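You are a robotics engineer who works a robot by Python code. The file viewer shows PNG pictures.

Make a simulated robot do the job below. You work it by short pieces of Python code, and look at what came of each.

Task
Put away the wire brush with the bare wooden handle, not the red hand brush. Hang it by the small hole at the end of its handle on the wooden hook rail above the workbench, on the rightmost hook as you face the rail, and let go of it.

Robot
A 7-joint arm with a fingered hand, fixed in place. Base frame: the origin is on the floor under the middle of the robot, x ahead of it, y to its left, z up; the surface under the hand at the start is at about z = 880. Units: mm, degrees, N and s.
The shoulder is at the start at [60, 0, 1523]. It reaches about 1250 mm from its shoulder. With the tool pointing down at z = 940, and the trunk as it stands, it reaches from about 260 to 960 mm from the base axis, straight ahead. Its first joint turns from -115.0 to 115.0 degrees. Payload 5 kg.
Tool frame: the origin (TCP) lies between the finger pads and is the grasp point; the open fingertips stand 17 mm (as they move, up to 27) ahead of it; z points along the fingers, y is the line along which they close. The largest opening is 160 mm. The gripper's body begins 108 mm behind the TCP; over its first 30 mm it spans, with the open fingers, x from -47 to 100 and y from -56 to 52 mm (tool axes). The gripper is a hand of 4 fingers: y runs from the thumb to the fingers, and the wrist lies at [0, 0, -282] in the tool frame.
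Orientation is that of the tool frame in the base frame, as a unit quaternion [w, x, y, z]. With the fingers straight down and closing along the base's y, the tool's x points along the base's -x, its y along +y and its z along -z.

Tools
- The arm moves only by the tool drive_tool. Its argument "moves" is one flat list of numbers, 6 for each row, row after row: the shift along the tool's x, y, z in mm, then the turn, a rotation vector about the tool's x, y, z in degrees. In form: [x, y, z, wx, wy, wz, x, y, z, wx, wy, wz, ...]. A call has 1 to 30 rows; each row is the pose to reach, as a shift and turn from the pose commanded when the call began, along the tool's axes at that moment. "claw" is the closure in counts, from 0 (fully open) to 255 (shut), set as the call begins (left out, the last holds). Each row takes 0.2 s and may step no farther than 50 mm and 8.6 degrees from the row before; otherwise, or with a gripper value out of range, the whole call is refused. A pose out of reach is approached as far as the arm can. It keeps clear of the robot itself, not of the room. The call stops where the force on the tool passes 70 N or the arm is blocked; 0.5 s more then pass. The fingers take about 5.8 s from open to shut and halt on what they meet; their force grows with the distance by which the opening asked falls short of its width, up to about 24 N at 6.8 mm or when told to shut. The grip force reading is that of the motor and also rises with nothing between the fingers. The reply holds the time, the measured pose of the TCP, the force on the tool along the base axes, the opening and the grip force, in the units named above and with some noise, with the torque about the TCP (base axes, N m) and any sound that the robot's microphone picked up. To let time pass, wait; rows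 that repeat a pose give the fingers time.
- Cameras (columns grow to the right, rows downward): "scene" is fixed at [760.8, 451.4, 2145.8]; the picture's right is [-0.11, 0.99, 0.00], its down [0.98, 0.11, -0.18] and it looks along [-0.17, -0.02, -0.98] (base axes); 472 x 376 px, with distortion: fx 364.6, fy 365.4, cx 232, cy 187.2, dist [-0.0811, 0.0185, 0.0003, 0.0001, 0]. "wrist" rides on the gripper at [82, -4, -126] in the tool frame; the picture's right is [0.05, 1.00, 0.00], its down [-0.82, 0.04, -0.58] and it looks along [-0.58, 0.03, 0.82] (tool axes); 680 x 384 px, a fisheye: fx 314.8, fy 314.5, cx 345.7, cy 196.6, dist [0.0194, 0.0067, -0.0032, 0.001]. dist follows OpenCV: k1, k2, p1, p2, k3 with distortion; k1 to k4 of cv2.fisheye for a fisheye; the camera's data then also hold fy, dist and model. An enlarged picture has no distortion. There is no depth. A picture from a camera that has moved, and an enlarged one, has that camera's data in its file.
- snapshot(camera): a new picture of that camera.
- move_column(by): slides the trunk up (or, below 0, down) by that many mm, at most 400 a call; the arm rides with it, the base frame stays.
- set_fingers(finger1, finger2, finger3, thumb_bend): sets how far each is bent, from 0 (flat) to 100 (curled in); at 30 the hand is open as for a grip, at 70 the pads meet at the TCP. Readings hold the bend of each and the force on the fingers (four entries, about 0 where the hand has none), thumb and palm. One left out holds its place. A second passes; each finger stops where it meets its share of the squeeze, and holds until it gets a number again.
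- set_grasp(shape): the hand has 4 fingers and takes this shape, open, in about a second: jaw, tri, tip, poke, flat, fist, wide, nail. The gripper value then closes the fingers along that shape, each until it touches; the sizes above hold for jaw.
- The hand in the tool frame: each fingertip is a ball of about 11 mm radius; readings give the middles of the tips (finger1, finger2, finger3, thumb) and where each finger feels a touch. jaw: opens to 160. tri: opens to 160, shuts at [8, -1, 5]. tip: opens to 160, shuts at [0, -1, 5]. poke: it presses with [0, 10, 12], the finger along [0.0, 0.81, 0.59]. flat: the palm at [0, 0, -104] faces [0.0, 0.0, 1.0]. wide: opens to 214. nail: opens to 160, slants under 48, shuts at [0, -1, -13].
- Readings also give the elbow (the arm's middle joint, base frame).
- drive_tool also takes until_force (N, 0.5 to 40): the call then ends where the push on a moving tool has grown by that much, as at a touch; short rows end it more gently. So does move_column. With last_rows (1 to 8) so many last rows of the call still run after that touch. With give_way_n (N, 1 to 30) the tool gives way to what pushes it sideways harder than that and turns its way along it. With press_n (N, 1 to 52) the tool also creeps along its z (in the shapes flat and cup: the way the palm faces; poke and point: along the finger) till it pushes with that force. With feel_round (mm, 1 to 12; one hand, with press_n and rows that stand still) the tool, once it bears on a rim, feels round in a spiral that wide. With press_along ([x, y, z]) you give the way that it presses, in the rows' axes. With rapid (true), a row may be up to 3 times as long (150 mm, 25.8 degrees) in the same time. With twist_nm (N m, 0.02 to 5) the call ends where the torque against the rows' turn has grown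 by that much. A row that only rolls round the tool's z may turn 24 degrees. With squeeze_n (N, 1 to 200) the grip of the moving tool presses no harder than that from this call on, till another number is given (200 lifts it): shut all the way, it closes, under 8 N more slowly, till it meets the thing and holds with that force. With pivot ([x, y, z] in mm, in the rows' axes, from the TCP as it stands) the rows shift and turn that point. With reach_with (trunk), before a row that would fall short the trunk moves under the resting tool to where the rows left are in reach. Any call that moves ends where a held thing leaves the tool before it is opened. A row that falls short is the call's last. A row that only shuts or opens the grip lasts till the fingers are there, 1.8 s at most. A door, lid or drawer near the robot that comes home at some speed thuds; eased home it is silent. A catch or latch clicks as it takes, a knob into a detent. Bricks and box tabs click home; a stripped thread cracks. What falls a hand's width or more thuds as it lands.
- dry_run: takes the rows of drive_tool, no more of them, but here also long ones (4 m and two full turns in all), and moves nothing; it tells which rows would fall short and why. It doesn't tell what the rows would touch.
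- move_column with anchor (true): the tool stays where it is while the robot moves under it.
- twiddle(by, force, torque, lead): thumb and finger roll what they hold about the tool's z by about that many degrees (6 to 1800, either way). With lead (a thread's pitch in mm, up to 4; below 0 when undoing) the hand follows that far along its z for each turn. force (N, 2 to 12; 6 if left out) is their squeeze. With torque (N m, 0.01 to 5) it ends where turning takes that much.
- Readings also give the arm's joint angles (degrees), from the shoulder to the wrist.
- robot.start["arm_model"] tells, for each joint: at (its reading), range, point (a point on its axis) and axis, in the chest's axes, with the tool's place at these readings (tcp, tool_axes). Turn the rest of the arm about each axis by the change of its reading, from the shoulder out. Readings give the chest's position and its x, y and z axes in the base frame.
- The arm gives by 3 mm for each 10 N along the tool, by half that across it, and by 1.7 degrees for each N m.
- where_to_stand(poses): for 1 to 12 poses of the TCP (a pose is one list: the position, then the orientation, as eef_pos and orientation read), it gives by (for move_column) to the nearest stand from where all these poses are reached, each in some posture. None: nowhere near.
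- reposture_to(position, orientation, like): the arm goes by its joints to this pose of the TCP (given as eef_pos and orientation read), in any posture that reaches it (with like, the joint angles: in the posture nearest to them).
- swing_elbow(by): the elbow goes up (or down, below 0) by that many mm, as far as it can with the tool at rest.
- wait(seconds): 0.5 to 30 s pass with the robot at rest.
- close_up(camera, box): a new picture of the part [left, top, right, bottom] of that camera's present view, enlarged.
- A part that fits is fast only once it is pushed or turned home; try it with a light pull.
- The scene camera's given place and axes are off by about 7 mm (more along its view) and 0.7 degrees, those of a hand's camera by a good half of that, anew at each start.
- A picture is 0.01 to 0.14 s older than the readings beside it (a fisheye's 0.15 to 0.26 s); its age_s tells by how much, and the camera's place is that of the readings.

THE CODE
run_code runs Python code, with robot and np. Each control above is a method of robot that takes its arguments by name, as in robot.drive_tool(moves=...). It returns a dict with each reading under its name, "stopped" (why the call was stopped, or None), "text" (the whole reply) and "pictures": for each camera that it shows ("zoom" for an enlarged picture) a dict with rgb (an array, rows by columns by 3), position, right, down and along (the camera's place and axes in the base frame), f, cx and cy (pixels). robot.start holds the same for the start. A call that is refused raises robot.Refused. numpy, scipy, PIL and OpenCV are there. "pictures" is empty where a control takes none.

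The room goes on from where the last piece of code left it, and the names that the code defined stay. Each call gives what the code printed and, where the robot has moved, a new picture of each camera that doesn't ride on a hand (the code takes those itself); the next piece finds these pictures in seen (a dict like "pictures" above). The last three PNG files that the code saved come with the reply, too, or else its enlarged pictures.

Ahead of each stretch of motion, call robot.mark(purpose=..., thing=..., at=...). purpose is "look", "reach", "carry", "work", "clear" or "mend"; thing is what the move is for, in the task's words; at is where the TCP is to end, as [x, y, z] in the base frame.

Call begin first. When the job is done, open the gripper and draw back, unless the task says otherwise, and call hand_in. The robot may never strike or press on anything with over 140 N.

Request:
begin()

```text
The code runs in /workdir/runs/start0.
t: 0.0
eef_pos: [552.6, 318.9, 1451.1]
orientation: [0.001, 0.0, 1.0, 0.001]
ft_force: [-0.1, -0.8, 0.1]
wrist_torque: [0.0, 0.0, 0.0]
grip_width: 160.1
grip_force: 0.0
shape: jaw
bend: [30.0, 30.0, 30.0, 30.0]
finger forces: [0.0, 0.0, 0.1, 0.1, 0.0, 0.1]
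fingertips: [[30.8, 90.2, 7.1], [0.3, 90.5, 6.7], [-30.3, 90.4, 7.3], [0.0, -92.4, 4.5]]
joint angles: [-24.3, 18.5, 10.4, 109.8, -4.2, 52.1, -53.3]
elbow: [237.6, 90.1, 1982.5]
trunk travel left (down, up): [-878.0, 112.0]
chest position: [-0.5, 0.4, 1522.3]
chest axes: [[1.0, 0.0, -0.0001], [0.0, 1.0, -0.0002], [0.0001, 0.0002, 1.0]]
at 0 s; pictures: scene
```

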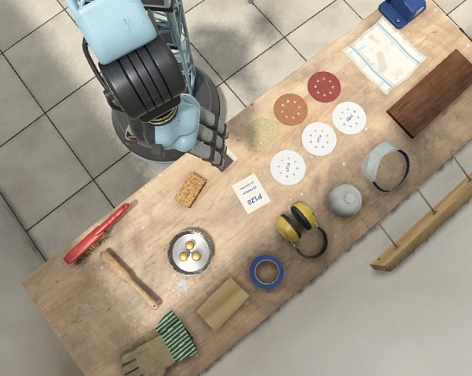

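```python
print(robot.start.keys())
for k,v in robot.start.items():
    if k not in('pictures','text'): print(k,v)
p=robot.start['pictures']['scene']
print({k:v for k,v in p.items() if k!='rgb'})
a=robot.close_up(camera='scene',box=[50,190,190,330])
b=robot.close_up(camera='scene',box=[352,160,472,280])
print(a['text']); print({k:v for k,v in a['pictures']['zoom'].items() if k!='rgb'}, a['pictures']['zoom']['rgb'].shape)
w=robot.snapshot(camera='wrist')
from PIL import Image
Image.fromarray(a['pictures']['zoom']['rgb']).save('a.png')
Image.fromarray(b['pictures']['zoom']['rgb']).save('b.png')
Image.fromarray(w['pictures']['wrist']['rgb']).save('w.png')
print({k:v for k,v in w['pictures']['wrist'].items() if k!='rgb'})
```

```text
dict_keys(['stopped', 'text', 't', 'eef_pos', 'orientation', 'ft_force', 'wrist_torque', 'grip_width', 'grip_force', 'shape', 'bend', 'finger forces', 'fingertips', 'joint angles', 'elbow', 'trunk travel left (down, up)', 'chest position', 'chest axes', 'pictures', 'arm_model'])
stopped None
t 0.0
eef_pos [552.6, 318.9, 1451.1]
orientation [0.001, 0.0, 1.0, 0.001]
ft_force [-0.1, -0.8, 0.1]
wrist_torque [0.0, 0.0, 0.0]
grip_width 160.1
grip_force 0.0
shape jaw
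bend [30.0, 30.0, 30.0, 30.0]
finger forces [0.0, 0.0, 0.1, 0.1, 0.0, 0.1]
fingertips [[30.8, 90.2, 7.1], [0.3, 90.5, 6.7], [-30.3, 90.4, 7.3], [0.0, -92.4, 4.5]]
joint angles [-24.3, 18.5, 10.4, 109.8, -4.2, 52.1, -53.3]
elbow [237.6, 90.1, 1982.5]
trunk travel left (down, up) [-878.0, 112.0]
chest position [-0.5, 0.4, 1522.3]
chest axes [[1.0, 0.0, -0.0001], [0.0, 1.0, -0.0002], [0.0001, 0.0002, 1.0]]
arm_model {'at': [-24.27, 18.51, 10.4, 109.78, -4.15, 52.06, -53.31], 'range': [[-112.0, 112.0], [-18.0, 155.0], [-147.0, 147.0], [2.0, 147.0], [-164.0, 164.0], [-115.0, 115.0], [-172.0, 172.0]], 'point': [[59.9, -0.3, -99.9], [59.9, -0.3, 0.1], [103.2, 19.2, 142.1], [237.9, 88.4, 460.0], [354.2, 171.3, 403.4], [552.4, 319.0, 210.8], [552.4, 319.1, 140.8]], 'axis': [[0.0001, 0.0002, -1.0], [-0.4111, 0.9116, 0.0002], [0.2893, 0.1303, 0.9483], [-0.5604, 0.8263, 0.0574], [0.6324, 0.4716, -0.6146], [-0.5976, 0.8018, 0.0003], [0.0, 0.0004, -1.0]], 'slides': [False, False, False, False, False, False, False], 'tcp': [552.4, 319.1, -70.9], 'tool_axes': [[-1.0, -0.0002, 0.0], [-0.0002, 1.0, 0.0004], [0.0, 0.0004, -1.0]]}
{'position': array([ 760.8,  451.4, 2145.8]), 'right': array([-0.1101,  0.9939,  0.    ]), 'down': array([ 0.9785,  0.1084, -0.1757]), 'along': array([-0.1746, -0.0193, -0.9844]), 'f': 364.6, 'cx': 232.0, 'cy': 187.2, 'fy': 365.4, 'dist': array([-0.0811,  0.0185,  0.0003,  0.0001,  0.    ]), 'model': 'radial', 'age_s': 0.016}
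2.61 times; it has an f, cx and cy of its own
{'position': array([ 760.8,  451.4, 2145.8]), 'right': array([-0.1101,  0.9939,  0.    ]), 'down': array([ 0.9785,  0.1084, -0.1757]), 'along': array([-0.1746, -0.0193, -0.9844]), 'f': 950.9, 'cx': 535.7, 'cy': -7.3, 'age_s': 0.016} (376, 472, 3)
{'position': array([ 471.8,  314.5, 1575.7]), 'right': array([-5.280e-02,  9.986e-01,  4.000e-04]), 'down': array([0.8148, 0.0429, 0.5781]), 'along': array([ 0.5773,  0.0309, -0.8159]), 'f': 314.8, 'cx': 345.7, 'cy': 196.6, 'fy': 314.5, 'dist': array([ 0.0194,  0.0067, -0.0032,  0.001 ]), 'model': 'fisheye', 'age_s': 0.171}
at 0 s; pictures: a.png, b.png, w.png
```

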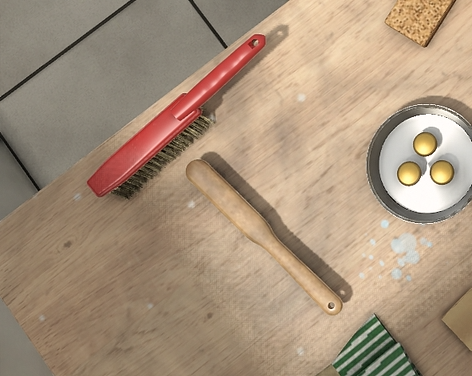

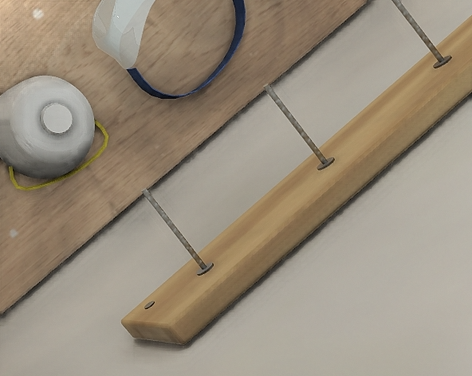

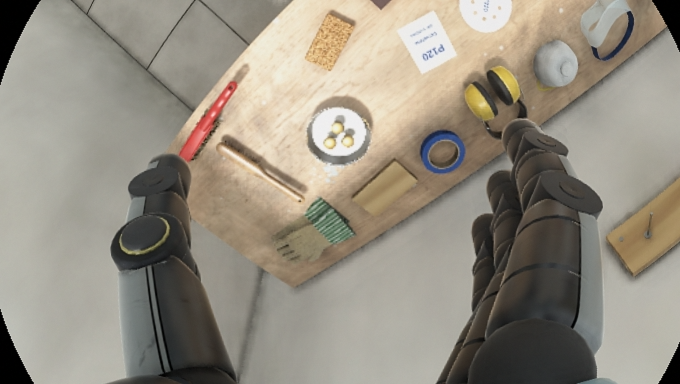

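```python
import cv2, pickle
from scipy.spatial.transform import Rotation as Rot
np.set_printoptions(precision=2,suppress=True)
def ray(p,u,v):
    f=p['f'];fy=p.get('fy',f)
    K=np.array([[f,0,p['cx']],[0,fy,p['cy']],[0,0,1.]])
    pt=np.array([[[u,v]]],float)
    if p.get('model')=='fisheye': x,y=cv2.fisheye.undistortPoints(pt,K,np.array(p['dist'],float))[0,0]
    elif p.get('model')=='radial': x,y=cv2.undistortPoints(pt,K,np.array(p['dist'],float))[0,0]
    else: x,y=(u-p['cx'])/f,(v-p['cy'])/fy
    d=x*np.array(p['right'])+y*np.array(p['down'])+np.array(p['along'])
    return np.array(p['position'],float),d/np.linalg.norm(d)
def atz(p,u,v,z):
    o,d=ray(p,u,v); return o+d*(z-o[2])/d[2]
def proj(p,X):
    X=np.array(X,float)-p['position']
    c=np.array([X@p['right'],X@p['down'],X@p['along']])
    f=p['f'];fy=p.get('fy',f)
    K=np.array([[f,0,p['cx']],[0,fy,p['cy']],[0,0,1.]])
    if p.get('model')=='fisheye': return cv2.fisheye.projectPoints(c.reshape(1,1,3),np.zeros(3),np.zeros(3),K,np.array(p['dist'],float))[0].ravel()
    if p.get('model')=='radial': return cv2.projectPoints(c.reshape(1,1,3),np.zeros(3),np.zeros(3),K,np.array(p['dist'],float))[0].ravel()
    return np.array([f*c[0]/c[2]+p['cx'],fy*c[1]/c[2]+p['cy']])
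def tri(rays):
    A=np.zeros((3,3));b=np.zeros(3)
    for o,d in rays:
        M=np.eye(3)-np.outer(d,d);A+=M;b+=M@o
    X=np.linalg.solve(A,b)
    return X,[round(float(np.linalg.norm(np.cross(X-o,d))),1) for o,d in rays]
def zoom(cam,box,name,s=2):
    r=robot.close_up(camera=cam,box=[int(x) for x in box]); p=dict(r['pictures']['zoom'])
    im=cv2.resize(p['rgb'],None,fx=s,fy=s,interpolation=cv2.INTER_CUBIC)
    p['rgb']=im;p['f']*=s
    if 'fy' in p: p['fy']*=s
    p['cx']=(p['cx']+.5)*s-.5;p['cy']=(p['cy']+.5)*s-.5
    Image.fromarray(im).save(name); return p
s_br=zoom('scene',[92,240,172,315],'a.png')
w_br=zoom('wrist',[200,130,320,210],'b.png')
w_hk=zoom('wrist',[595,185,680,280],'c.png')
```

```text
at 0 s; pictures: a.png, b.png, c.png
```

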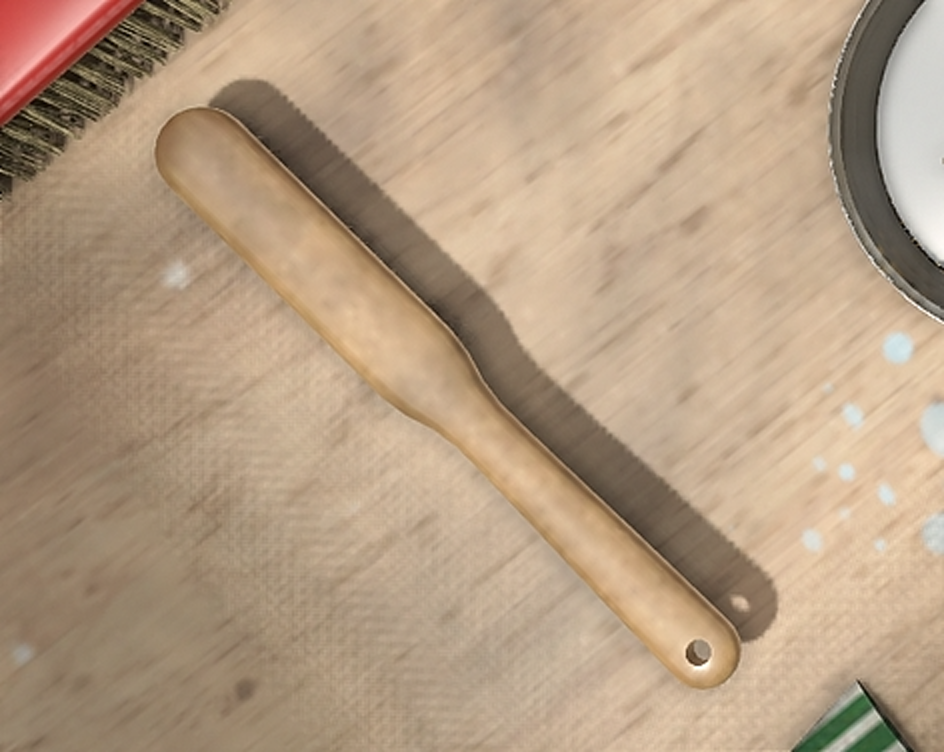

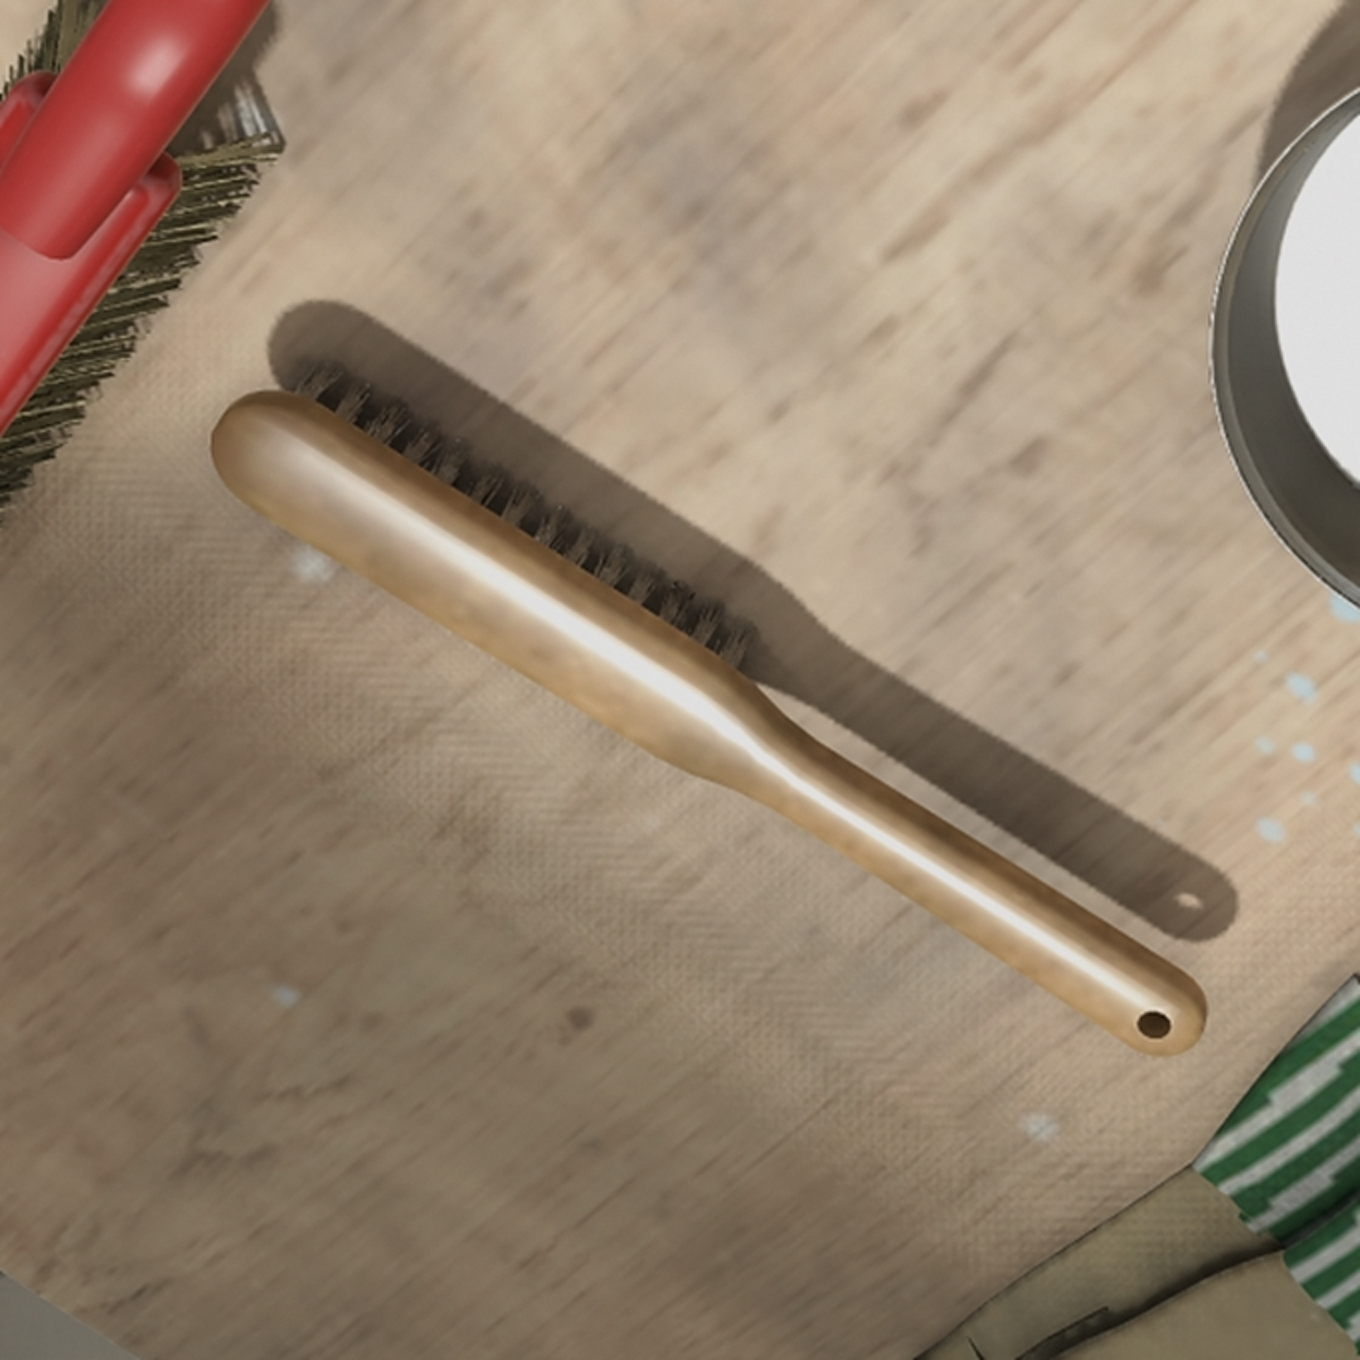

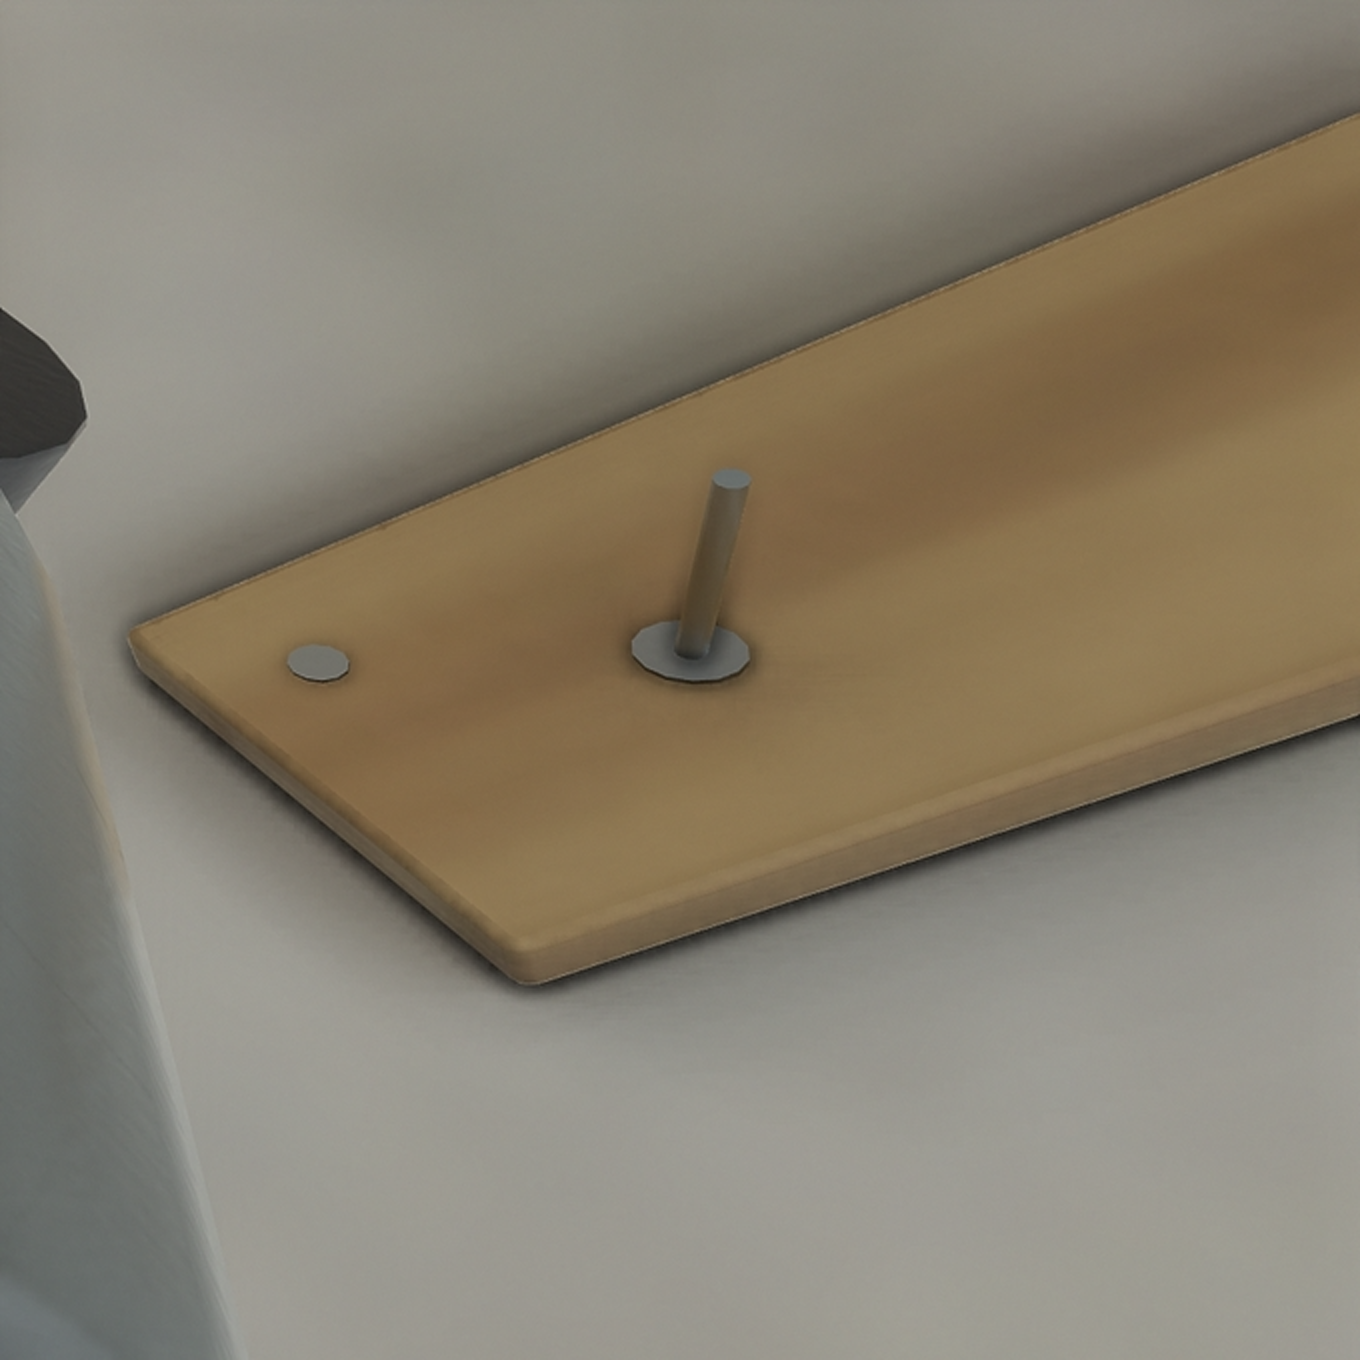

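```python
s_hk=zoom('scene',[362,212,442,276],'a.png')
s_hk2=zoom('scene',[392,160,472,240],'b.png')
for n,a,b in [('hole',(698,652),(1154,1024)),('spot',(176,274),(313,566)),('dark',(244,690),(579,1017)),('spot2',(22,655),(286,995)),('p1',(812,540),(1270,829)),('p2',(852,414),(1301,686)),('shadowhole',(740,602),(1188,900))]:
    print(n,tri([ray(s_br,*a),ray(w_br,*b)]))
print({k:v for k,v in w_br.items() if k!='rgb'})
```

```text
hole (array([963.13, 219.01, 911.02]), [1.6, 1.6])
spot (array([864.39,  10.12, 869.2 ]), [1.9, 1.9])
dark (array([999.99,  57.28, 868.77]), [1.6, 1.6])
spot2 (array([997.28, -21.18, 867.92]), [1.7, 1.7])
p1 (array([928.41, 245.27, 870.82]), [1.8, 1.8])
p2 (array([884.75, 253.42, 871.59]), [1.9, 1.9])
shadowhole (array([951.65, 223.49, 871.  ]), [1.7, 1.7])
{'position': array([ 471.8,  314.5, 1575.7]), 'right': array([-0.05,  1.  ,  0.  ]), 'down': array([0.81, 0.04, 0.58]), 'along': array([ 0.58,  0.03, -0.82]), 'f': 3221.2, 'cx': 1623.5, 'cy': 978.1, 'age_s': 0.171}
at 0 s; pictures: a.png, b.png
```

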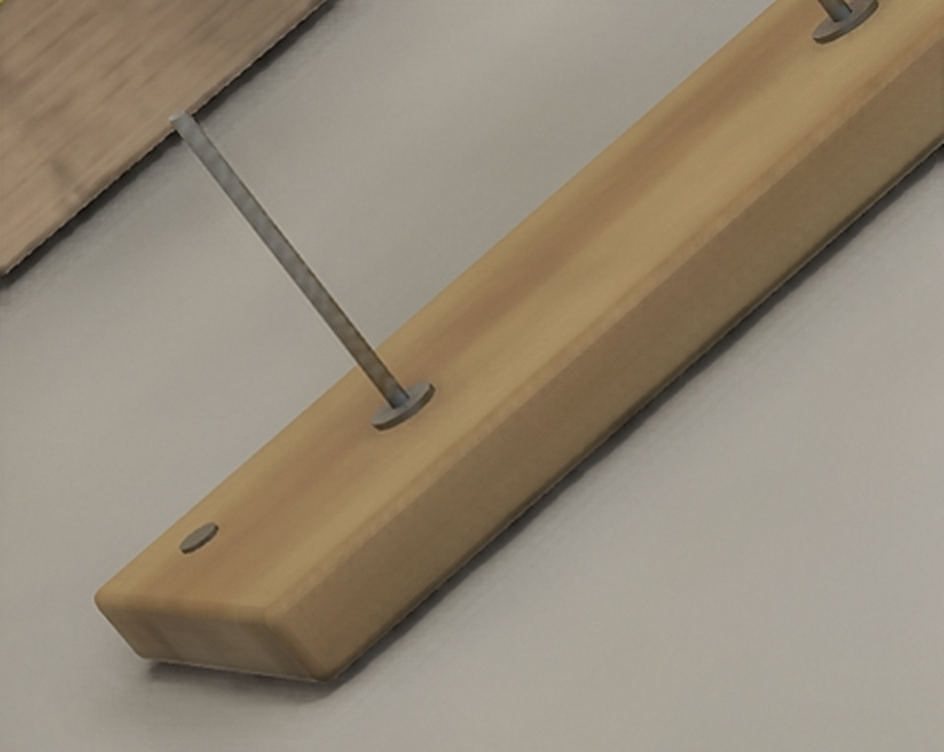

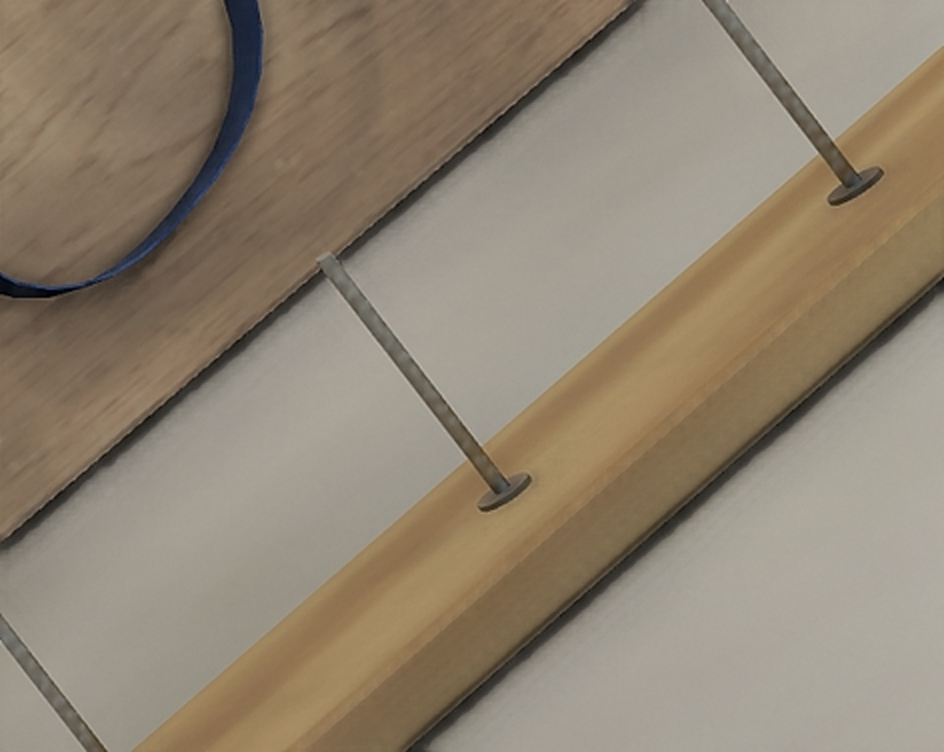

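```python
P={}
for n,a,b in [('tip',(180,117),(731,479)),('base',(401,402),(692,650)),('screw',(198,537),(318,662)),('c_low',(95,598),(130,635)),('c_top',(272,615),(520,945)),('c_topback',(328,682),(530,986))]:
    P[n]=tri([ray(s_hk,*a),ray(w_hk,*b)]);print(n,P[n])
d=P['tip'][0]-P['base'][0];print(d,np.linalg.norm(d),np.degrees(np.arctan2(d[1],d[0])),np.degrees(np.arcsin(d[2]/np.linalg.norm(d))))
zb=P['base'][0][2]
b1=atz(s_hk,401,402,zb);b2=atz(s_hk2,502,488,zb);b3=atz(s_hk2,853,183,zb);print(b1,b2,b3,np.degrees(np.arctan2(*(b3-b1)[[1,0]])))
for n,uv in [('hole',(698,652)),('end',(728,679)),('headend',(168,120)),('hl',(300,312)),('hr',(362,246)),('nl',(500,500)),('nr',(543,452)),('sh',(440,385)),('h1',(685,652)),('h2',(711,652))]:
    print(n,atz(s_br,*uv,909))
print('pin dia',20/s_hk['f']*np.dot(P['tip'][0]-s_hk['position'],s_hk['along']))
S0=robot.start['pictures']['scene']
for uv in [(21,281),(83,376),(200,376),(400,205),(380,8)]: print(atz(S0,*uv,870))
```

```text
tip (array([ 655.81,  774.33, 1327.07]), [2.3, 2.3])
base (array([ 707.26,  825.59, 1316.  ]), [2.4, 2.4])
screw (array([ 738.25,  796.03, 1290.37]), [2.2, 2.2])
c_low (array([ 753.11,  783.83, 1267.38]), [2.0, 2.0])
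c_top (array([ 752.83,  785.11, 1354.37]), [2.4, 2.4])
c_topback (array([ 764.26,  795.71, 1355.36]), [2.3, 2.3])
[-51.45 -51.25  11.06] 73.46227310657257 -135.11230456131045 8.66285406877716
[ 709.23  824.08 1316.  ] [ 620.13  912.09 1316.  ] [ 531.8  1000.26 1316.  ] 135.20217197211838
hole [963.65 216.96 909.  ]
end [971.11 228.2  909.  ]
headend [810.24  10.24 909.  ]
hl [868.73  66.03 909.  ]
hr [844.72  83.38 909.  ]
nl [922.34 143.37 909.  ]
nr [905.25 155.34 909.  ]
sh [887.34 117.23 909.  ]
h1 [964.13 212.63 909.  ]
h2 [963.17 221.28 909.  ]
pin dia 4.048003718227591
[ 946.83 -271.75  870.  ]
[1228.02   -0.14  870.  ]
[1177.54  390.7   870.  ]
[ 532.41 1031.97  870.  ]
[-260.19  939.34  870.  ]
at 0 s; pictures: none, as the robot has not moved
```

```python
def q2R(q): return Rot.from_quat([q[1],q[2],q[3],q[0]]).as_matrix()
def R2q(R):
    q=Rot.from_matrix(R).as_quat(); return [float(q[3]),*map(float,q[:3])]
def tiles(cam,boxes): return [dict(robot.close_up(camera=cam,box=list(b))['pictures']['zoom']) for b in boxes]
ST=tiles('scene',[(x,y,x+100,y+80) for x in (40,120,200,280,360) for y in (60,120,180,240,296)])
WB=[(x,y,x+140,y+140) for x in (40,160,280,400,520) for y in (0,122,244)]
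V={}
V[0]=dict(r={k:v for k,v in robot.start.items() if k!='pictures'},t=tiles('wrist',WB))
hole0=np.array([963.6,217.5,911]);head0=np.array([810.2,10.8,911]);u=(hole0-head0);u/=np.linalg.norm(u)
def Rdown(u):
    x=-np.array([u[0],u[1],0.]);x/=np.linalg.norm(x);z=np.array([0,0,-1.]);return np.c_[x,np.cross(z,x),z]
Rg=Rdown(u);G=hole0-74*u
def Rhang(az,tilt):
    a,t=np.radians([az,tilt]);z=np.array([np.cos(t)*np.cos(a),np.cos(t)*np.sin(a),-np.sin(t)]);y=np.array([-np.sin(a),np.cos(a),0]);return np.c_[np.cross(y,z),y,z]
Rh=Rhang(45,9);H=P['tip'][0]+Rh@np.array([74,0,0])
print(G,H)
print(robot.where_to_stand(poses=[[*map(float,G),*R2q(Rg)],[*map(float,H-60*Rh[:,2]),*R2q(Rh)],[*map(float,H+45*Rh[:,2]),*R2q(Rh)]])['text'])
cmdP=np.array(robot.start['eef_pos'],float);cmdR=q2R(robot.start['orientation'])
def rows(poses):
    out=[]
    for p,R in poses: out+=list(cmdR.T@(p-cmdP))+list(Rot.from_matrix(cmdR.T@R).as_rotvec(degrees=True))
    return [float(x) for x in out]
print(robot.dry_run(moves=rows([(G+[0,0,110],Rg),(G,Rg),(G+[0,0,100],Rg),(H-100*Rh[:,2],Rh),(H+45*Rh[:,2],Rh)]))['text'])
```

```text
[919.5  158.08 911.  ] [ 647.62  766.15 1253.98]
by: -200.0
every row is in reach
fingertips at the last pose, as now bent (base frame): [[616.0, 863.0, 1216.0], [620.0, 866.0, 1245.0], [623.0, 870.0, 1275.0], [746.0, 736.0, 1246.0]]
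at 0 s; pictures: scene, 047_zoom.png, 048_zoom.png, 049_zoom.png
```

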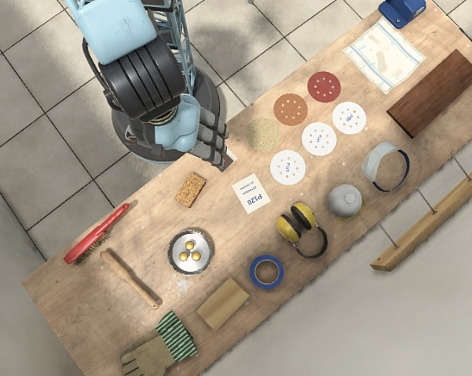

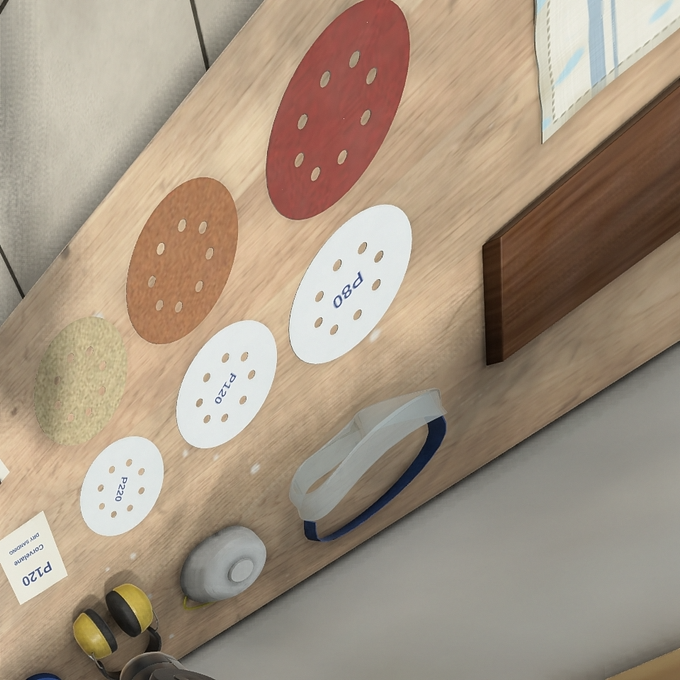

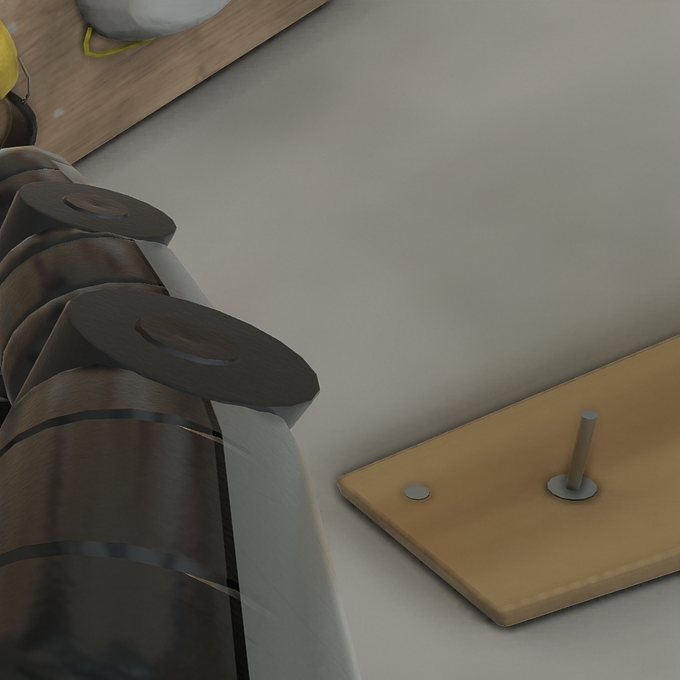

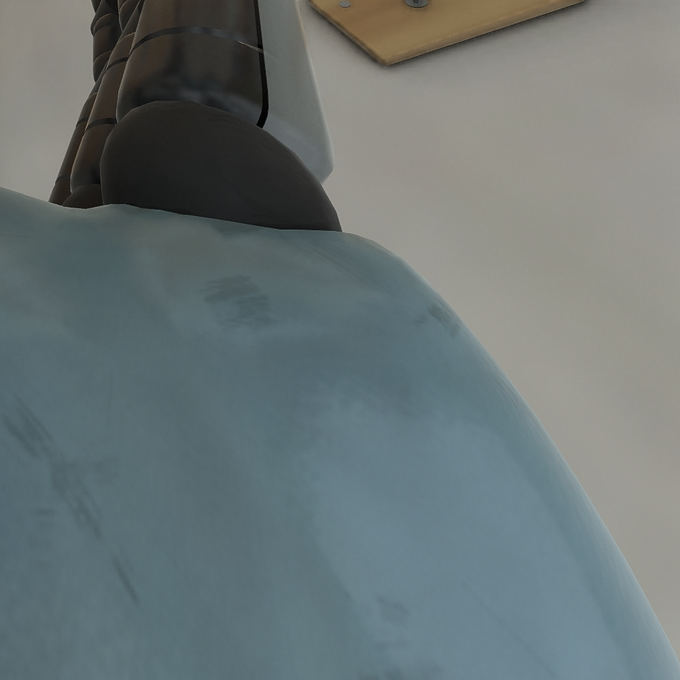

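```python
def strip(r): return {k:v for k,v in r.items() if k!='pictures'}
def path(p1,R1,via=None,step=38,rstep=6.5,n=None):
    p0,R0=cmdP.copy(),cmdR.copy();rv=Rot.from_matrix(R0.T@R1).as_rotvec()
    ctrl=[p0]+([np.array(v,float) for v in via] if via is not None else [])+[np.array(p1,float)]
    def bez(s):
        c=list(ctrl)
        while len(c)>1: c=[(1-s)*a+s*b for a,b in zip(c,c[1:])]
        return c[0]
    for N in range(n or 2,31):
        t=np.arange(N+1)/N;s=.35*t+.65*(3*t*t-2*t**3)
        ps=np.array([bez(x) for x in s])
        if np.linalg.norm(np.diff(ps,axis=0),axis=1).max()<=step and np.degrees(np.linalg.norm(rv))*np.diff(s).max()<=rstep: break
    return [(p,R0@Rot.from_rotvec(rv*x).as_matrix()) for p,x in zip(ps[1:],s[1:])]
def go(poses,**kw):
    global cmdP,cmdR,last
    r=robot.drive_tool(moves=rows(poses),**kw);last=r
    if r['stopped'] is None: cmdP,cmdR=poses[-1][0].copy(),poses[-1][1].copy()
    else: cmdP,cmdR=np.array(r['eef_pos'],float),q2R(r['orientation'])
    print(r['text']);print('cmd',cmdP,'rot err',Rot.from_matrix(cmdR.T@q2R(r['orientation'])).as_rotvec(degrees=True))
    return r
pre=G+[0,0,85]
robot.mark(purpose='reach',thing='wire brush with the bare wooden handle',at=[float(x) for x in pre])
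r=robot.move_column(by=-200);print(r['text'])
V[1]=dict(r=strip(r),t=tiles('wrist',WB),full=robot.snapshot(camera='wrist')['pictures']['wrist'])
cmdP=np.array(r['eef_pos'],float);cmdR=q2R(r['orientation'])
if r['stopped'] is None:
    r=go(path(pre,Rg),claw=150)
    V[2]=dict(r=strip(r),t=tiles('wrist',WB),full=robot.snapshot(camera='wrist')['pictures']['wrist'])
    Image.fromarray(V[1]['full']['rgb']).save('a.png');Image.fromarray(V[2]['full']['rgb']).save('b.png')
```

```text
t: 3.0
eef_pos: [552.8, 319.8, 1252.7]
orientation: [0.001, 0.0, 1.0, 0.001]
ft_force: [0.2, -0.2, -0.4]
wrist_torque: [0.01, 0.04, -0.01]
grip_width: 160.1
grip_force: 0.1
shape: jaw
bend: [30.0, 30.0, 30.0, 30.0]
finger forces: [0.0, 0.0, 0.0, 0.0, 0.1, 0.0]
fingertips: [[30.8, 90.2, 7.1], [0.3, 90.5, 6.7], [-30.3, 90.4, 7.3], [0.0, -92.4, 4.5]]
joint angles: [-24.2, 18.5, 10.5, 109.7, -4.2, 52.1, -53.2]
elbow: [236.9, 86.2, 1784.1]
trunk travel left (down, up): [-678.0, 312.0]
chest position: [1.4, 0.6, 1322.6]
chest axes: [[1.0, 0.0, -0.0002], [0.0, 1.0, -0.0002], [0.0002, 0.0002, 1.0]]
t: 6.8
eef_pos: [918.0, 155.8, 995.4]
orientation: [-0.002, -0.45, 0.893, 0.0]
ft_force: [-0.2, -0.2, -0.4]
wrist_torque: [0.02, 0.02, 0.02]
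grip_width: 66.4
grip_force: 0.0
shape: jaw
bend: [54.0, 54.0, 54.0, 53.0]
finger forces: [0.0, 0.0, 0.1, 0.1, 0.0, 0.0]
fingertips: [[30.2, 43.2, 5.6], [0.6, 43.6, 6.3], [-30.2, 42.8, 6.3], [-0.2, -46.1, 4.4]]
joint angles: [-2.1, 65.5, 17.3, 59.9, -18.8, 57.4, -123.4]
elbow: [527.8, 28.5, 1493.5]
joints allow a turn about the tool's z of: [330.0, -60.0]
trunk travel left (down, up): [-678.0, 312.0]
chest position: [1.3, 0.3, 1322.2]
chest axes: [[1.0, 0.0, 0.0], [0.0, 1.0, 0.0], [0.0, 0.0, 1.0]]
cmd [919.5  158.08 996.  ] rot err [-0.1   0.2  -0.07]
at 7 s; pictures: scene, a.png, b.png
```

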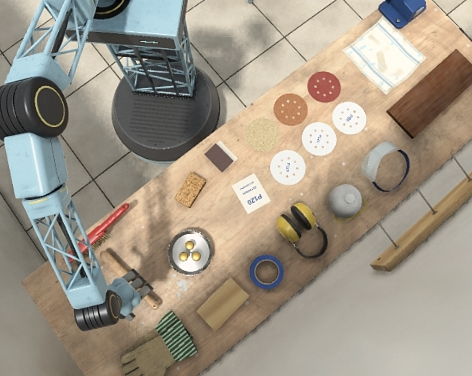

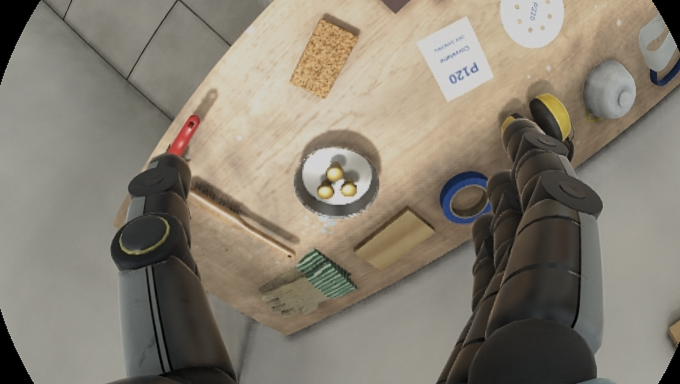

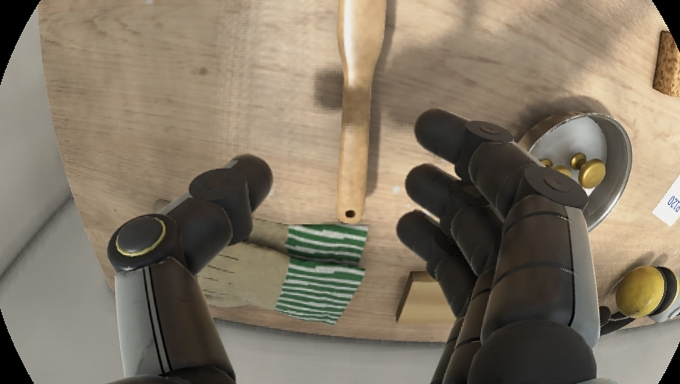

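```python
V[2]['t']+=tiles('wrist',[(x,y,x+110,y+110) for x in (60,150,240,330,420,510) for y in (0,90)])
ST+=tiles('scene',[(x,y,x+100,y+80) for x in (150,200) for y in (110,160)])
X0,Y0,RES,NX,NY=350,-280,0.5,1800,2500
def ortho(ts,z):
    xs=X0+RES*np.arange(NX);ys=Y0+RES*np.arange(NY)
    Xg,Yg=np.meshgrid(xs,ys,indexing='ij');p=ts[0]
    D=np.stack([Xg,Yg,np.full_like(Xg,z)],-1)-p['position']
    cz=D@p['along'];a=(D@p['right']/cz).astype(np.float32);b=(D@p['down']/cz).astype(np.float32)
    out=np.zeros((NX,NY,3),np.uint8);hp=np.zeros((NX,NY),np.float32)
    for p in sorted(ts,key=lambda p:p['f']):
        U=(a*p['f']+p['cx']).astype(np.float32);W=(b*p['f']+p['cy']).astype(np.float32);h,w=p['rgb'].shape[:2]
        m=(cz>10)&(U>2)&(U<w-3)&(W>2)&(W<h-3)
        if m.any():
            im=cv2.remap(cv2.GaussianBlur(p['rgb'],(0,0),.8),U,W,cv2.INTER_LINEAR,borderMode=cv2.BORDER_REPLICATE);out[m]=im[m]
            g=np.log(im.astype(np.float32).mean(2)+10);hh=cv2.GaussianBlur(g,(0,0),1.5)-cv2.GaussianBlur(g,(0,0),6);hp[m]=hh[m]
    return out,hp
ZT=872
O={'s':ortho(ST,ZT)}
for i in V: O[i]=ortho(V[i]['t'],ZT)
Image.fromarray(cv2.resize(np.vstack([np.hstack([O['s'][0],O[0][0]]),np.hstack([O[1][0],O[2][0]])]),None,fx=.3,fy=.3,interpolation=cv2.INTER_AREA)).save('a.png')
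w2=zoom('wrist',[300,140,400,240],'b.png',s=1)
w2b=zoom('wrist',[240,0,470,230],'c.png',s=2)
for i in V: print(i,np.array([t['position'] for t in V[i]['t']]).std(0),np.array([t['along'] for t in V[i]['t']]).std(0)*1e3,V[i]['t'][0]['position'],V[i]['t'][-1]['position'])
```

```text
0 [0. 0. 0.] [0. 0. 0.] [ 471.8  314.5 1575.7] [ 471.8  314.5 1575.7]
1 [0. 0. 0.] [0. 0. 0.] [ 473.5  315.3 1376.5] [ 473.5  315.3 1376.5]
2 [0. 0. 0.] [0. 0. 0.] [ 875.6   89.2 1119.7] [ 875.6   89.2 1119.7]
at 7 s; pictures: a.png, b.png, c.png
```

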